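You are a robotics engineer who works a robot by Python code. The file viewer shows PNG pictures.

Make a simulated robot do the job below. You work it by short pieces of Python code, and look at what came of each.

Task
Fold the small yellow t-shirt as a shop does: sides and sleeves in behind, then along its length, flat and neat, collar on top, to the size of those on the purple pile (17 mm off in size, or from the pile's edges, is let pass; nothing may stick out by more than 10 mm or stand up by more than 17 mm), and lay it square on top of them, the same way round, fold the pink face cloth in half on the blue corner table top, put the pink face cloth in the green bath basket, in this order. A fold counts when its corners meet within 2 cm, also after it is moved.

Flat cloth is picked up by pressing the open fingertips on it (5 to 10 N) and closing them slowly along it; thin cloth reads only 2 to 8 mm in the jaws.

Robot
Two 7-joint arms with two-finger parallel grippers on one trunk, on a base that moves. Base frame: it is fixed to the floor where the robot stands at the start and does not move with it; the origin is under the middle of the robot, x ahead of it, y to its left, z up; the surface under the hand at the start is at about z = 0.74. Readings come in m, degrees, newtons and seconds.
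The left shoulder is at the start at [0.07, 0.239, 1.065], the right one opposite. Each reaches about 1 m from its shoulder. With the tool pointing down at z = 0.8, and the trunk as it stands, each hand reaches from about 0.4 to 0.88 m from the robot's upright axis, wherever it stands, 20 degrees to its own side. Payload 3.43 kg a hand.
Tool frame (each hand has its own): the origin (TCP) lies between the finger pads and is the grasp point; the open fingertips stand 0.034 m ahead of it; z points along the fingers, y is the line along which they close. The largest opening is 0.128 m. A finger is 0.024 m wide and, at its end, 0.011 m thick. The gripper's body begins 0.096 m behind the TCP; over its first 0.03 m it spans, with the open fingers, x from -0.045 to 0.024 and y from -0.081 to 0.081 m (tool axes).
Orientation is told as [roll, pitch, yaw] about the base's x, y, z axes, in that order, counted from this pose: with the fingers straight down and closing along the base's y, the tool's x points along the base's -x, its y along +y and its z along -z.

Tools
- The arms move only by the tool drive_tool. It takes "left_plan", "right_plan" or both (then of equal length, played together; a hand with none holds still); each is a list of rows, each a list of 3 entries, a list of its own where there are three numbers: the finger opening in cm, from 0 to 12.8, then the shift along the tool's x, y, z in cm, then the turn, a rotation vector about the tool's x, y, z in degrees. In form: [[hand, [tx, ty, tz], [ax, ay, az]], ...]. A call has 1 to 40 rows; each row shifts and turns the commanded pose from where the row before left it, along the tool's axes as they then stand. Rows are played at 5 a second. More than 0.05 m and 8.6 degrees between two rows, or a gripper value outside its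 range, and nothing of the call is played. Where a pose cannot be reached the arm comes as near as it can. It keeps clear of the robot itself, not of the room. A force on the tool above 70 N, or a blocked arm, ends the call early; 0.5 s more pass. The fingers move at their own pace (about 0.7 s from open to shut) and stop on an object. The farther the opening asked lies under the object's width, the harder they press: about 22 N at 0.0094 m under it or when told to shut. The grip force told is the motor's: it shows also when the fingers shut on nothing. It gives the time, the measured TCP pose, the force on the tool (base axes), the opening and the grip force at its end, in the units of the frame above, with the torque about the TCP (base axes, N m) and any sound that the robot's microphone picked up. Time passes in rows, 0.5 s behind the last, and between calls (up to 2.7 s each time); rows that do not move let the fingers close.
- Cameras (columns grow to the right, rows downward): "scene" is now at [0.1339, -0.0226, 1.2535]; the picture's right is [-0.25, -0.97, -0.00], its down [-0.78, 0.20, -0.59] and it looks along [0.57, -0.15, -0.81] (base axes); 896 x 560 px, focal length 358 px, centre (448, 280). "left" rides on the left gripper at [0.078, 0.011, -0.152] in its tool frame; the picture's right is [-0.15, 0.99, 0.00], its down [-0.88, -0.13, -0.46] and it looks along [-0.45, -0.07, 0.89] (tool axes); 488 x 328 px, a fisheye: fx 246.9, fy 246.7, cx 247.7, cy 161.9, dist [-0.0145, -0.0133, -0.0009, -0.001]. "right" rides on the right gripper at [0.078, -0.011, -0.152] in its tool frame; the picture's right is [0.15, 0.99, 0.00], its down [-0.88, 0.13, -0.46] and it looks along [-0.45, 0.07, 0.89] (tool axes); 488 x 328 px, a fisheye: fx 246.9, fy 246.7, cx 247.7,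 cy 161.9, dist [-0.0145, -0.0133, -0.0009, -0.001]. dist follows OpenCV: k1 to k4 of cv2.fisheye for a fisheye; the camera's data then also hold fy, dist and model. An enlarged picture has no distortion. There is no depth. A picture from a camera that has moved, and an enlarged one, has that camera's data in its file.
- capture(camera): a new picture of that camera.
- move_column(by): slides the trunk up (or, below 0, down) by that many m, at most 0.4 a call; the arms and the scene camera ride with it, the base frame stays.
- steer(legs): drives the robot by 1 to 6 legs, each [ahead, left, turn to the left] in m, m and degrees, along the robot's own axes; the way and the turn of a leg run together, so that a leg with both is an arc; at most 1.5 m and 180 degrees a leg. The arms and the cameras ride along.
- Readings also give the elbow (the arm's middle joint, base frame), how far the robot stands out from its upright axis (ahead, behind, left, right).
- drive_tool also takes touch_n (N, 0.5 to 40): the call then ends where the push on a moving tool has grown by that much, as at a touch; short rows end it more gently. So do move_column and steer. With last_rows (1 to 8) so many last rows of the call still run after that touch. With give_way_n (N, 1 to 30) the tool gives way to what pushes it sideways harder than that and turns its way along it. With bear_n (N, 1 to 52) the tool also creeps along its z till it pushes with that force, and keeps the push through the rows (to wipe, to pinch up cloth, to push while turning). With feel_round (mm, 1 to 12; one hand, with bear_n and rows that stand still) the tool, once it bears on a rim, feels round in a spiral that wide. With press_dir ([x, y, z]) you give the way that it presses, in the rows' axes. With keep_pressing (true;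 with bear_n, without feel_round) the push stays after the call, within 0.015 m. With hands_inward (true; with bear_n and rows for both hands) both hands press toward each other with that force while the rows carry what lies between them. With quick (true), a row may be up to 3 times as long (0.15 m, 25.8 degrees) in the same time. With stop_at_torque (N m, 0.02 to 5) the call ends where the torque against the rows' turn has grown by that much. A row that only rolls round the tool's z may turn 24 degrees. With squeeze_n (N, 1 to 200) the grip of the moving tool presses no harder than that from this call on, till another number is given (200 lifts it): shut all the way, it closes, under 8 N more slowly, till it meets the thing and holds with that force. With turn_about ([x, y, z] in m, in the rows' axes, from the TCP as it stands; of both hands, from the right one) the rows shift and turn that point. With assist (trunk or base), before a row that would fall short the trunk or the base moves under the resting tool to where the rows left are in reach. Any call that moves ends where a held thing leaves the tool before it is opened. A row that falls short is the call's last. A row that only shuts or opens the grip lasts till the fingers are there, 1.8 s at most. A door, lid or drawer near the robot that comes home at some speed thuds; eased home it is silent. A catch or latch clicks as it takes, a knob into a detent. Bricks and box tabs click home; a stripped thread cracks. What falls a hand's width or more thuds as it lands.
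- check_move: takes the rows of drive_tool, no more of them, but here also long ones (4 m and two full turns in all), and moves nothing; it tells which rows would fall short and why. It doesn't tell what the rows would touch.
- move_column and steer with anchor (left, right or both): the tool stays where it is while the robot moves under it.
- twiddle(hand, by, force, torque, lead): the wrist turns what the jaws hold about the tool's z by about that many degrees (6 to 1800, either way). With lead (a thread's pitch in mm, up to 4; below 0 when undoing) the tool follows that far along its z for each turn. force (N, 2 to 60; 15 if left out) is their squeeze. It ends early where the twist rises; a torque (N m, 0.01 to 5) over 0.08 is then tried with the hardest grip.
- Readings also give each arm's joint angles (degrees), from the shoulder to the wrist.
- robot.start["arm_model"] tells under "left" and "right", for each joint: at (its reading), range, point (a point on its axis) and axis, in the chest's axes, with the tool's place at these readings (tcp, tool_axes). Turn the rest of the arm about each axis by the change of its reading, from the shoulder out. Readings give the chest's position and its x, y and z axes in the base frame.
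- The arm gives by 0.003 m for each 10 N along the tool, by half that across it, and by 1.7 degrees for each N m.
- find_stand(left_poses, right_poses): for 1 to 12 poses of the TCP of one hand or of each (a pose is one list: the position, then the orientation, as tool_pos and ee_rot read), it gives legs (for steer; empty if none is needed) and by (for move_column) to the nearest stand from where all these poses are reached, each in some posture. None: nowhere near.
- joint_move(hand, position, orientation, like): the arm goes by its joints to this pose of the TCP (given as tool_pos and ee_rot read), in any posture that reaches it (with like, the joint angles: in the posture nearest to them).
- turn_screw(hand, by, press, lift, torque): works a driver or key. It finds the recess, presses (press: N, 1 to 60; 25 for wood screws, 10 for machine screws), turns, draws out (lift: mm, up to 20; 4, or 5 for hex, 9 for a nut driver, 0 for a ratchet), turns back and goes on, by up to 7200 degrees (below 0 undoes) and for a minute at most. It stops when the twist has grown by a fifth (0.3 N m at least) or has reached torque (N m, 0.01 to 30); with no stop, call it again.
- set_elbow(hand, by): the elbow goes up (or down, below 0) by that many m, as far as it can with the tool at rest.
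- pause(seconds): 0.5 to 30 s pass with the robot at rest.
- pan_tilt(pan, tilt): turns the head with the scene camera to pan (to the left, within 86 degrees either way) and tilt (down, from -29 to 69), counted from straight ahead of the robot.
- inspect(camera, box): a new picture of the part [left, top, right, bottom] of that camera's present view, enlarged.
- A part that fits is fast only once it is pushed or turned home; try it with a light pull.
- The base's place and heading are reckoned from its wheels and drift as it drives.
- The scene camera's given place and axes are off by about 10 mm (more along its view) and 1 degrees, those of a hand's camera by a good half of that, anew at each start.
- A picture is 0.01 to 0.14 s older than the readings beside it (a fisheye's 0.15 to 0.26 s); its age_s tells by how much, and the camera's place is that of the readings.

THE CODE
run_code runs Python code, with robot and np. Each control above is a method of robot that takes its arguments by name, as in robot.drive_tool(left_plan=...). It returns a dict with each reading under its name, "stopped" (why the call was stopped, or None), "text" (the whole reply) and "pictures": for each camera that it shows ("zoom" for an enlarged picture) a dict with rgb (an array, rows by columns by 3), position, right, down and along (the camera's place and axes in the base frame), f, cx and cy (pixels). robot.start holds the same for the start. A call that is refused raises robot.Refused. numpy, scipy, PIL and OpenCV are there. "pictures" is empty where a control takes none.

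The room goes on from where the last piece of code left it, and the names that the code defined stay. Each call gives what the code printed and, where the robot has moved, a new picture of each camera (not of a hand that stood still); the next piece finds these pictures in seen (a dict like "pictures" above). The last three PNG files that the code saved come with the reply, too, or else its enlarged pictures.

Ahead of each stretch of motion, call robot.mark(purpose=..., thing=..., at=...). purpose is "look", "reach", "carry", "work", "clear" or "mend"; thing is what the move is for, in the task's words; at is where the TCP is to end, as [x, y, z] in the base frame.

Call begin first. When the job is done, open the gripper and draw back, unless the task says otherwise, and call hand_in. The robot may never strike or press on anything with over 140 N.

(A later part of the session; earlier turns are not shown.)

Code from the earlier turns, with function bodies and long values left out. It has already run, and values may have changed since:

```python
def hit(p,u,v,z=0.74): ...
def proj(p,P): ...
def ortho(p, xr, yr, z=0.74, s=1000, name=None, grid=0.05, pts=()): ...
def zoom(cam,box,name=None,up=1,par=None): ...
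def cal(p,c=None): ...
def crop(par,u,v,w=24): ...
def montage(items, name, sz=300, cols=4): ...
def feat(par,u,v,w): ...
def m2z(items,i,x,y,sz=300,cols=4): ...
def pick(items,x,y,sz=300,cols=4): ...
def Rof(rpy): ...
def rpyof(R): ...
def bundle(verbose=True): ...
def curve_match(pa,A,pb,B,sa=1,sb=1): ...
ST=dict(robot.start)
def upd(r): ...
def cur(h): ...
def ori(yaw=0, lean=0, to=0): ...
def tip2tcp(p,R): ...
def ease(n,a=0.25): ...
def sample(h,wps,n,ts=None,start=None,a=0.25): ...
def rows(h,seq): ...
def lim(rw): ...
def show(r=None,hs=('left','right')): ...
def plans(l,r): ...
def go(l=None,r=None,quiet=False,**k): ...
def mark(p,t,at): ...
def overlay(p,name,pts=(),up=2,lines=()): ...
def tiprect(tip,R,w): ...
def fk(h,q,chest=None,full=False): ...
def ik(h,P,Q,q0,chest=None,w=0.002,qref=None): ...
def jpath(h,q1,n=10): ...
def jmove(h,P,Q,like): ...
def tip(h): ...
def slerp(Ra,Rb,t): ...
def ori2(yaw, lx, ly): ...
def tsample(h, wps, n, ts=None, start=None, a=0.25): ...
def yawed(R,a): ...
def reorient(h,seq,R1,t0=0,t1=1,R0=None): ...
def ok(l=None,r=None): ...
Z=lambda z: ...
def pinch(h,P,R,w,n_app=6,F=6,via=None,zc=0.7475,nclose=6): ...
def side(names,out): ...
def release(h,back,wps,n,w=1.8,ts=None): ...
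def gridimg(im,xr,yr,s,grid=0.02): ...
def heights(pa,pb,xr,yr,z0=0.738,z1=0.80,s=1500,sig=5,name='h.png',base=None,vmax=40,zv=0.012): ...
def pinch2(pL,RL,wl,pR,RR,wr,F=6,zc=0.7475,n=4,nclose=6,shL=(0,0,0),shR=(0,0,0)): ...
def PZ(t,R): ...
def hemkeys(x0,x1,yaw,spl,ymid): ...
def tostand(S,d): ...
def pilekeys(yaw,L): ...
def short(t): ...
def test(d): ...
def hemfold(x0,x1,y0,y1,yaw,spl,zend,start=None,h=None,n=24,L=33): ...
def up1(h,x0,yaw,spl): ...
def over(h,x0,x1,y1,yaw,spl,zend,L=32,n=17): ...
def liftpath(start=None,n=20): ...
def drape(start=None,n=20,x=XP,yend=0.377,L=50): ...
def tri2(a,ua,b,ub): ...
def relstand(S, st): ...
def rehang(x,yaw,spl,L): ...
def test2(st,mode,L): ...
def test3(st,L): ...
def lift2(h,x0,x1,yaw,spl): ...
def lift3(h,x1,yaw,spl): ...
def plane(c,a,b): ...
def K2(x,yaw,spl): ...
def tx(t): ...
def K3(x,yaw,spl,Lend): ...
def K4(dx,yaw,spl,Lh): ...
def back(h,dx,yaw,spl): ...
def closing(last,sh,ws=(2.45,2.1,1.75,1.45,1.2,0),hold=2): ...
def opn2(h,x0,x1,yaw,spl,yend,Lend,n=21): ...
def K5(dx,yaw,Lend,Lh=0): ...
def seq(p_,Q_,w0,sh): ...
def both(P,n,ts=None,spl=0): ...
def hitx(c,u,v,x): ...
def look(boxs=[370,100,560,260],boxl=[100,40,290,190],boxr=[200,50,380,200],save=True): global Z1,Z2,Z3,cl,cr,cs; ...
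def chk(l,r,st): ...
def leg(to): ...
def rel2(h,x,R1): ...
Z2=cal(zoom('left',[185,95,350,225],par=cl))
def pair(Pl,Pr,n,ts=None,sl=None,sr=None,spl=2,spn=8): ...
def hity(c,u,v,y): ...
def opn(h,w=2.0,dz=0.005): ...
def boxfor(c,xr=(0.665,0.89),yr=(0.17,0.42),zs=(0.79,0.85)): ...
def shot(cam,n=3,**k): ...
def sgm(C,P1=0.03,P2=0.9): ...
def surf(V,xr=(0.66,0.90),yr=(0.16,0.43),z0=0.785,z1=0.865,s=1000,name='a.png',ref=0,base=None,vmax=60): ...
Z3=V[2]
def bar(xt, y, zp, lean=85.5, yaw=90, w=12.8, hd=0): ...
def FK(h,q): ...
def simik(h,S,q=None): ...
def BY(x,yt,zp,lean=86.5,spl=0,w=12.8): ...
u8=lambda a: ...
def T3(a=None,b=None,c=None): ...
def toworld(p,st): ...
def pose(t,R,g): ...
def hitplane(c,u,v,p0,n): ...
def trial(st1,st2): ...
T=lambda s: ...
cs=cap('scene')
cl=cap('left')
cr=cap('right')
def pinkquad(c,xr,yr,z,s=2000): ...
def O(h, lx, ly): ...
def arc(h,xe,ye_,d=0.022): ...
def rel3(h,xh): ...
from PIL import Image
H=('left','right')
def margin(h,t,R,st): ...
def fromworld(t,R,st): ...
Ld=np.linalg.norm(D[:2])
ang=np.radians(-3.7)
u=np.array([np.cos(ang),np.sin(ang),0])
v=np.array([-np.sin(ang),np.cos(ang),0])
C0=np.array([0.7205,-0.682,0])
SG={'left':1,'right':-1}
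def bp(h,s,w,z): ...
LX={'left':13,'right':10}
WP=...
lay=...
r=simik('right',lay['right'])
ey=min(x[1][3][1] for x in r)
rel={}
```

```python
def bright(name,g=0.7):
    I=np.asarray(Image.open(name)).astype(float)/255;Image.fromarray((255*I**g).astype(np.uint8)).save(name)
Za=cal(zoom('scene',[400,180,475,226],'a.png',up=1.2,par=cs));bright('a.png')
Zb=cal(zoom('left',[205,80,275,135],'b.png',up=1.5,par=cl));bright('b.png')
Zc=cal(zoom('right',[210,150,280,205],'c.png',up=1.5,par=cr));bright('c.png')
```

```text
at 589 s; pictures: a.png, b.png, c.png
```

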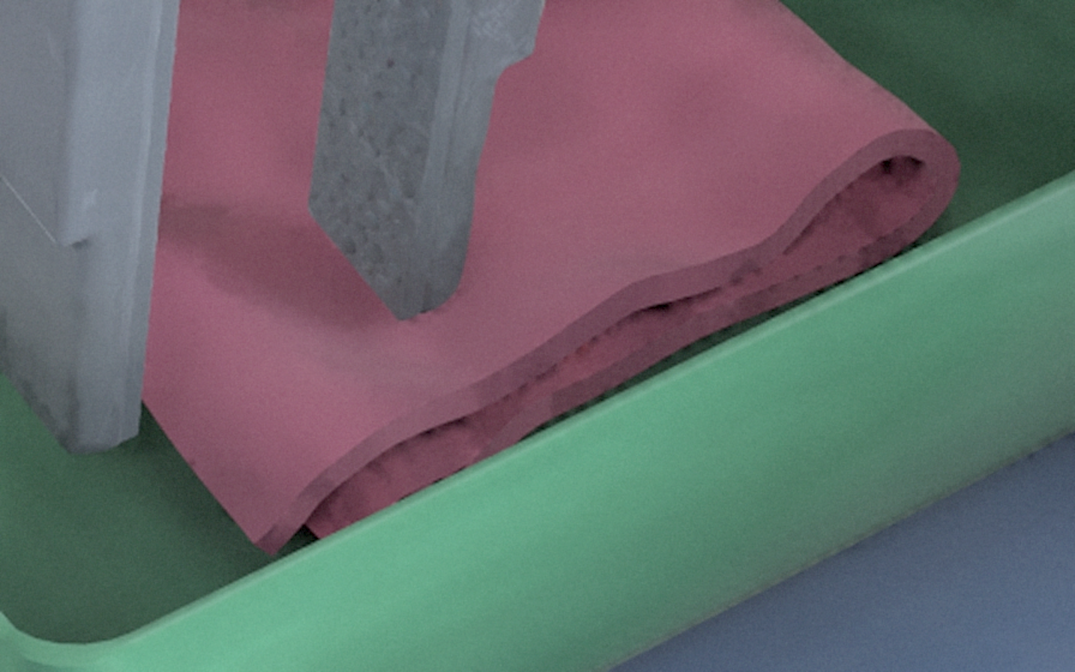

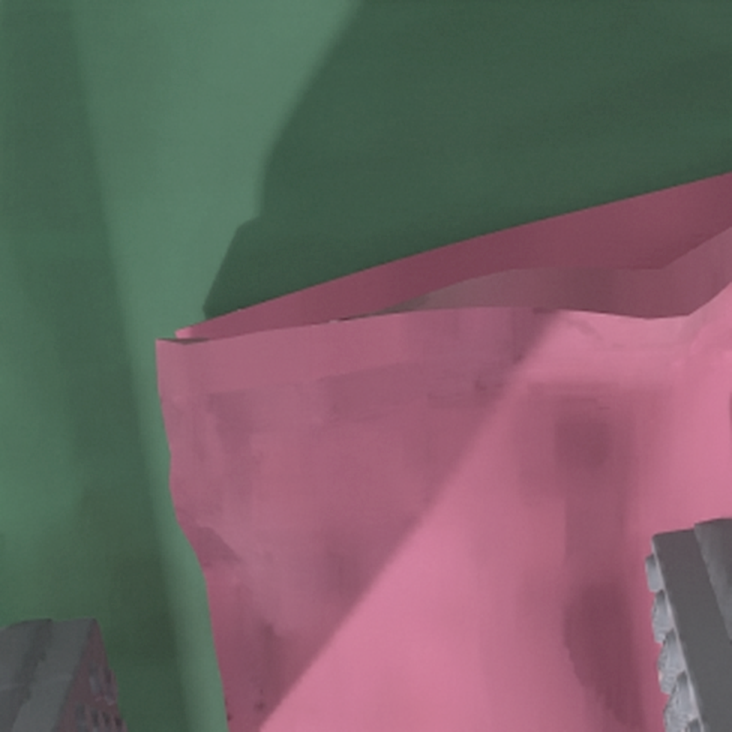

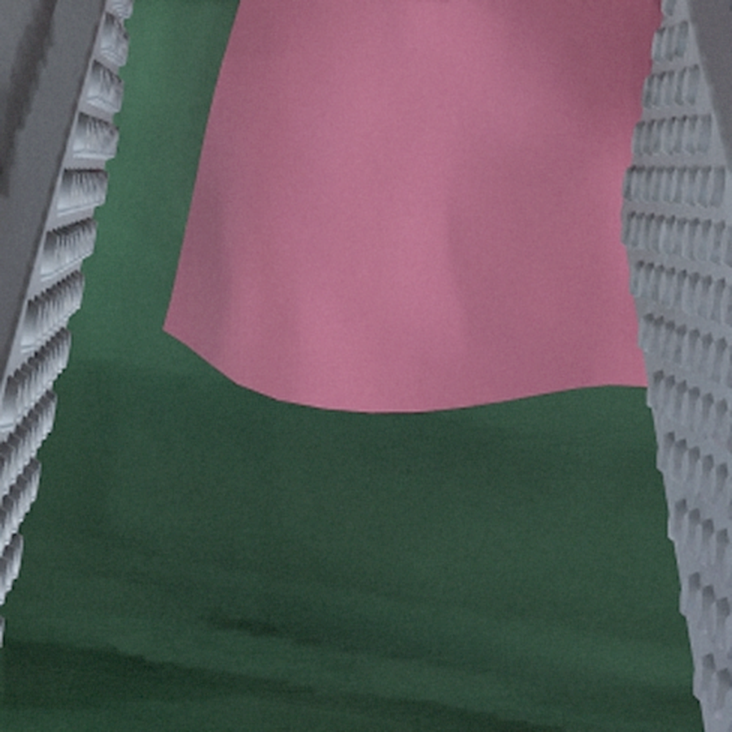

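```python
END={'left':np.array([0.66,-0.36,0.95]),'right':np.array([0.475,-0.51,0.93])}
wd={}
for h in H:
    t0=tip(h)
    wd[h]=tsample(h,[(t0+[-0.006,0,0.045],O(h,LX[h],1),5.0),(t0+[-0.04,0.035,0.11],O(h,LX[h],-2),6.5),(END[h],O(h,10,-5),8.0)],13,ts=[0.22,0.47,1])
r=simik('right',wd['right']);ey=min(x[1][3][1] for x in r);print(ey)
r=simik('left',wd['left']);print([x[1][3].round(2).tolist() for x in r[::4]])
if ok(wd['left'],wd['right']) and ey>-0.795:
    mark('clear','pink face cloth',wd['right'][-1][0])
    go(wd['left'],wd['right'])
    look(boxs=[320,110,510,260],boxl=[300,0,488,180],boxr=[260,0,450,170])
    print(tip('left'),tip('right'))
```

```text
-0.7511893072900048
[[0.67, -0.33, 1.08], [0.69, -0.29, 1.12], [0.71, -0.17, 1.16], [0.7, -0.01, 1.15]]
{'left_plan': (np.float64(5.68), np.float64(1.13)), 'right_plan': (np.float64(3.31), np.float64(1.13))} every row is in reach
at 589 s; pictures: scene
```

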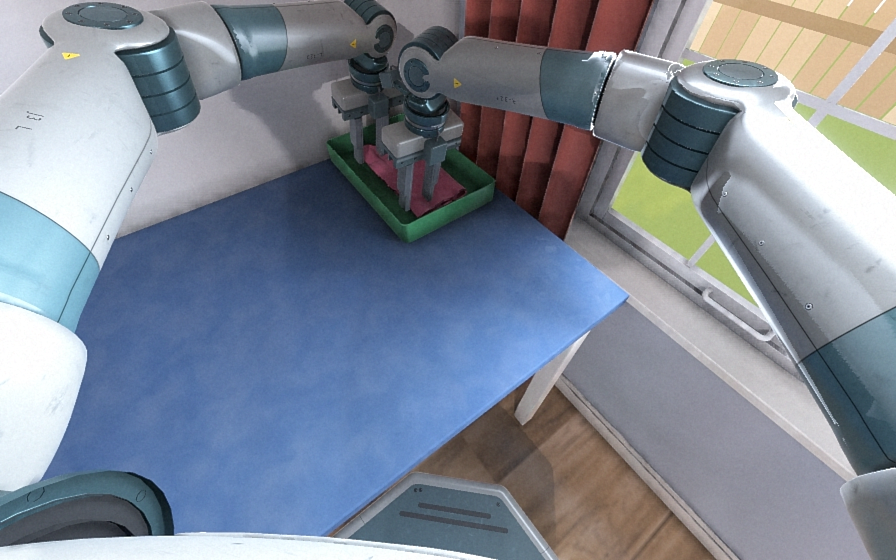

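```python
END={'left':np.array([0.66,-0.39,0.95]),'right':np.array([0.475,-0.51,0.93])}
for h in H:
    t0=tip(h)
    wd[h]=tsample(h,[(t0+[-0.006,0,0.045],O(h,LX[h],1),5.0),(t0+[-0.04,0.035,0.11],O(h,LX[h],-2),6.5),(END[h],O(h,10,-5),8.0)],15,ts=[0.2,0.44,1])
r=simik('right',wd['right']);ey=min(x[1][3][1] for x in r);print(ey)
if ok(wd['left'],wd['right']) and ey>-0.795:
    mark('clear','pink face cloth',wd['right'][-1][0])
    go(wd['left'],wd['right'])
    look(boxs=[320,110,510,260],boxl=[300,0,488,180],boxr=[260,0,450,170])
    print(tip('left'),tip('right'))
```

```text
-0.7511096806428192
{'left_plan': (np.float64(4.3), np.float64(1.02)), 'right_plan': (np.float64(3.15), np.float64(1.02))} every row is in reach
left [0.6535, -0.3867, 0.9833] [5.1, 10.1, 177.7] w 0.081 g 0.0 F [-0.1, -1.1, 0.8] q [114.9, 61.5, -94.9, 124.2, -82.0, 95.6, 107.2]
right [0.4689, -0.5061, 0.9632] [5.1, 9.8, 177.8] w 0.0798 g 0.0 F [0.1, -1.1, -0.2] q [105.9, 3.4, -85.7, 108.1, -84.6, 89.4, 60.3]
t 593.5 chest [0.0702, -0.2372, 1.0674]
[ 0.6593 -0.39    0.95  ] [ 0.4745 -0.5093  0.9298]
at 593 s; pictures: scene, right, left, a.png, b.png, c.png
```

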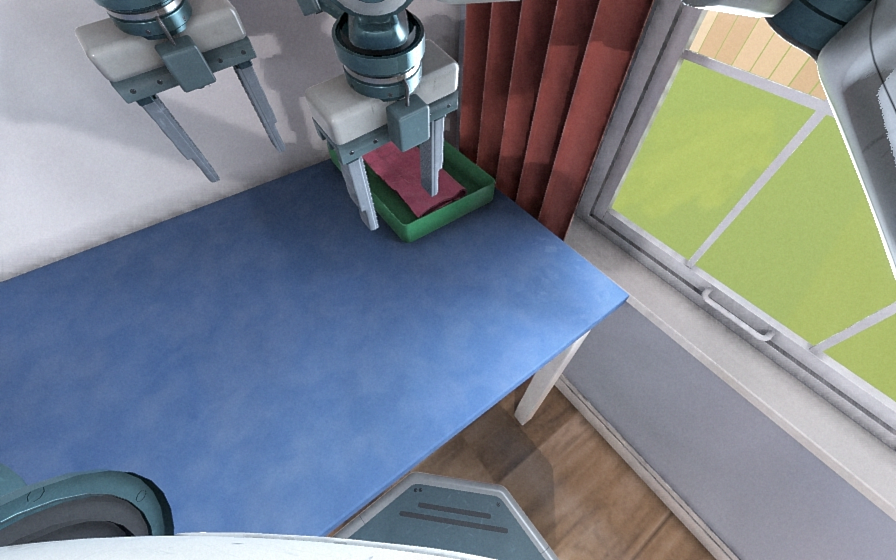

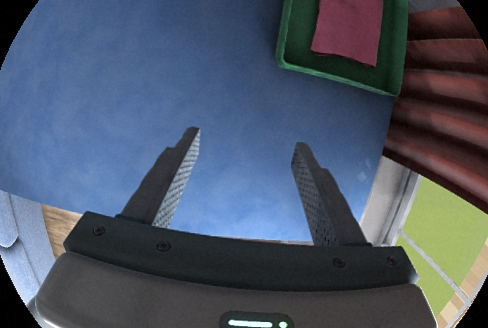

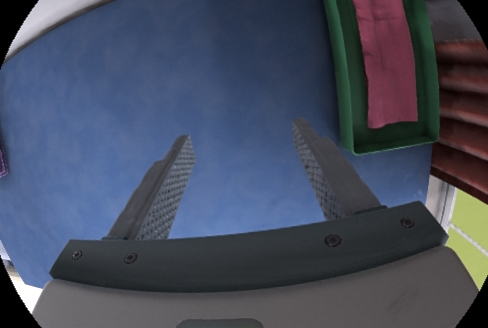

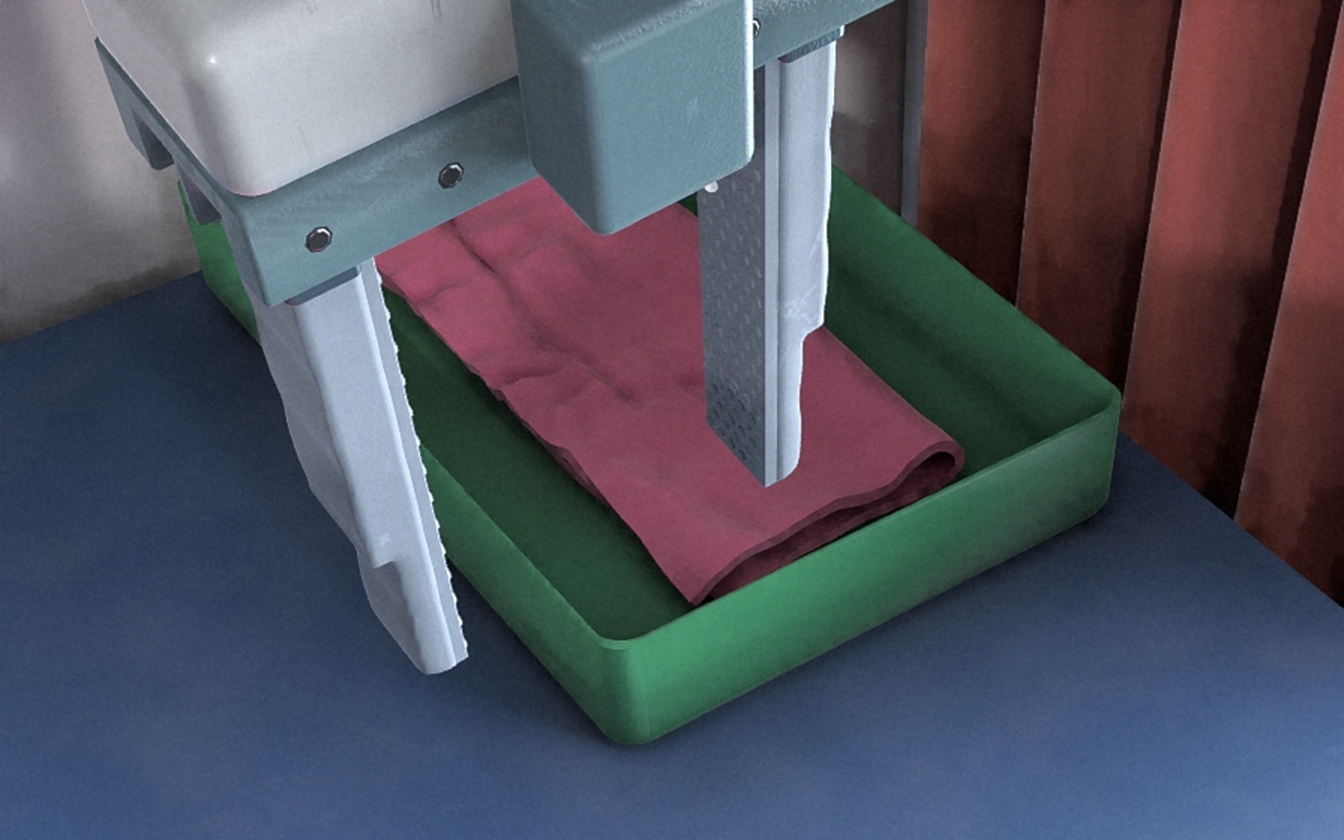

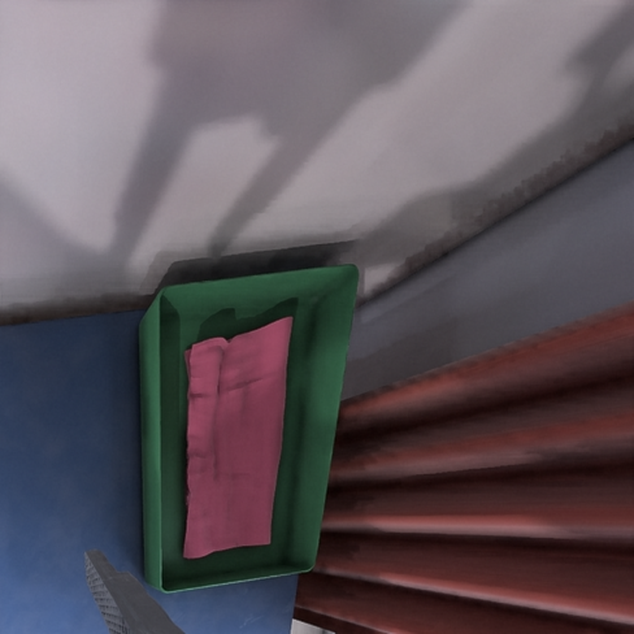

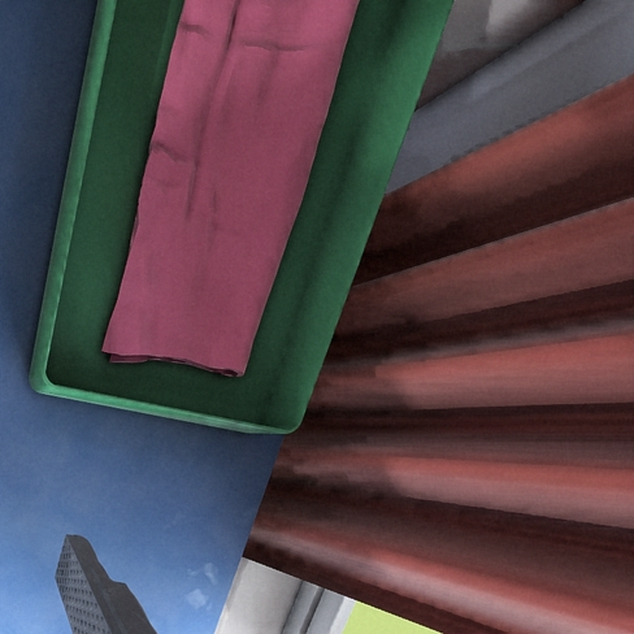

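```python
pt=hit(Z3,103/1.3,351/1.3,0.753);pb=hit(Z3,109/1.3,361/1.3,0.749);print(pt.round(3),pb.round(3),np.linalg.norm(pt-pb).round(4))
ortho(Z2,(0.53,0.91),(-0.83,-0.53),0.752,2200,'a.png',grid=0.05);bright('a.png')
Zb=cal(zoom('left',[0,30,90,200],'b.png',up=1.6,par=cl))
print(proj(cal(cl),np.array([[0.68,0.18,0.82],[0.87,0.18,0.82],[0.87,0.41,0.82],[0.68,0.41,0.82]])))
print(ST['head pan, tilt'],cs['position'])
```

```text
[ 0.599 -0.62   0.753] [ 0.593 -0.627  0.749] 0.0107
[[ -6.7959 184.2028]
 [-22.9225 105.6901]
 [-44.0712 134.7542]
 [-30.5371 196.6286]]
[7.9, 52.0] [ 0.1692 -0.3286  1.2589]
at 593 s; pictures: a.png, b.png
```

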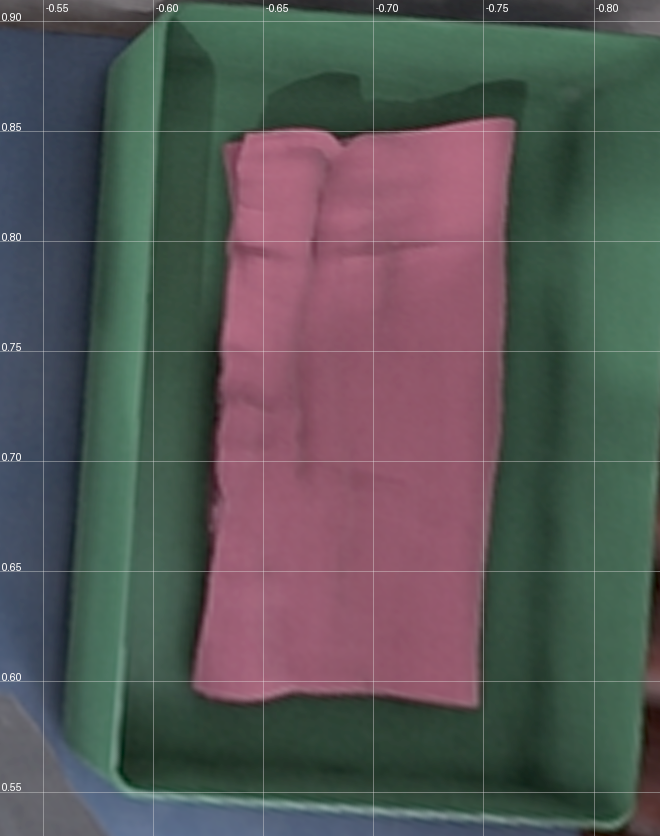

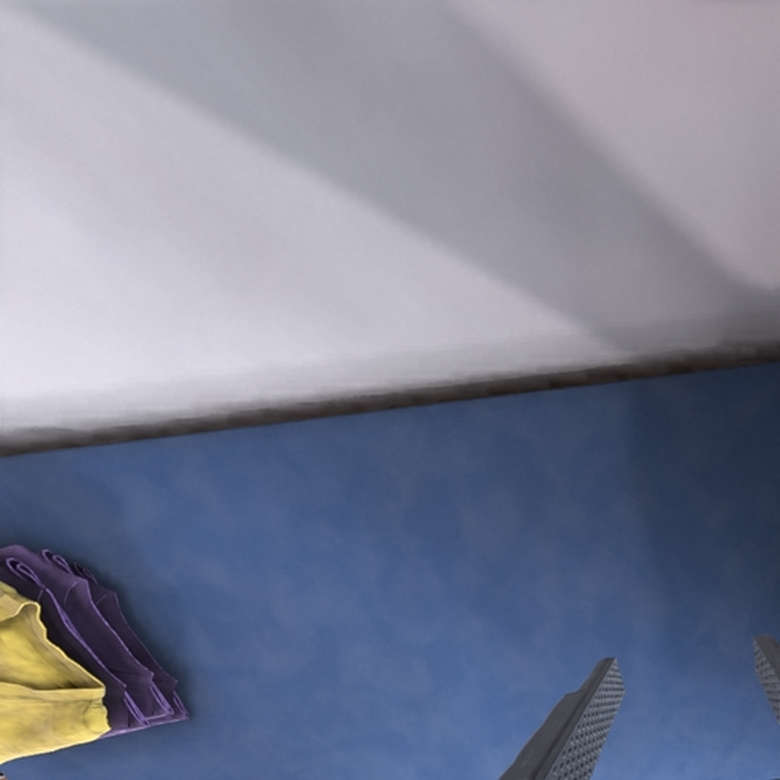

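```python
Zb=cal(zoom('left',[0,95,24,225],'a.png',up=2,par=cl))
ortho(Zb,(0.62,0.93),(0.12,0.47),0.82,2200,'b.png',grid=0.05)
```

```text
at 593 s; pictures: a.png, b.png
```

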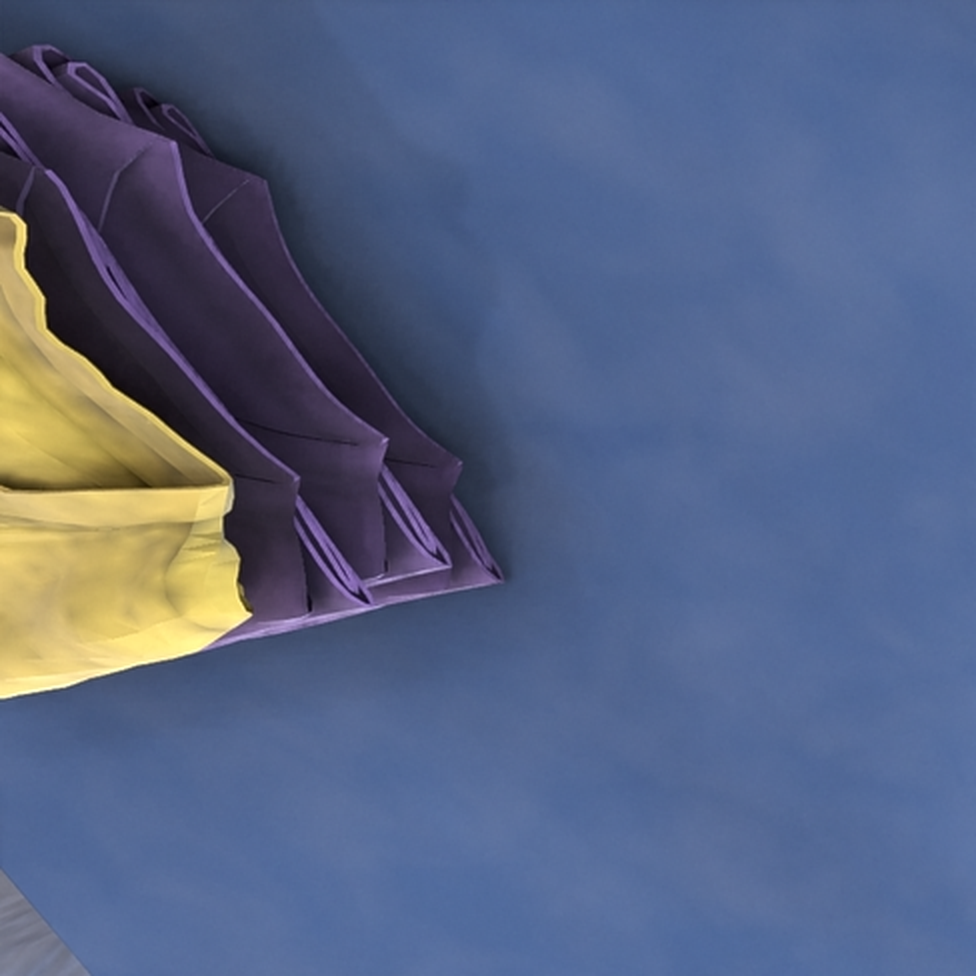

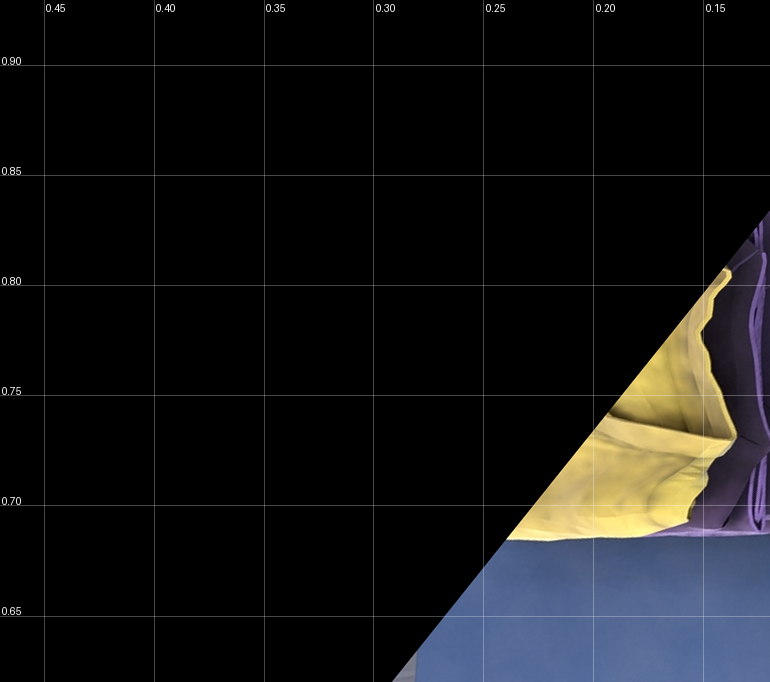

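Request:
hand_in()

```text
Handed in.
```

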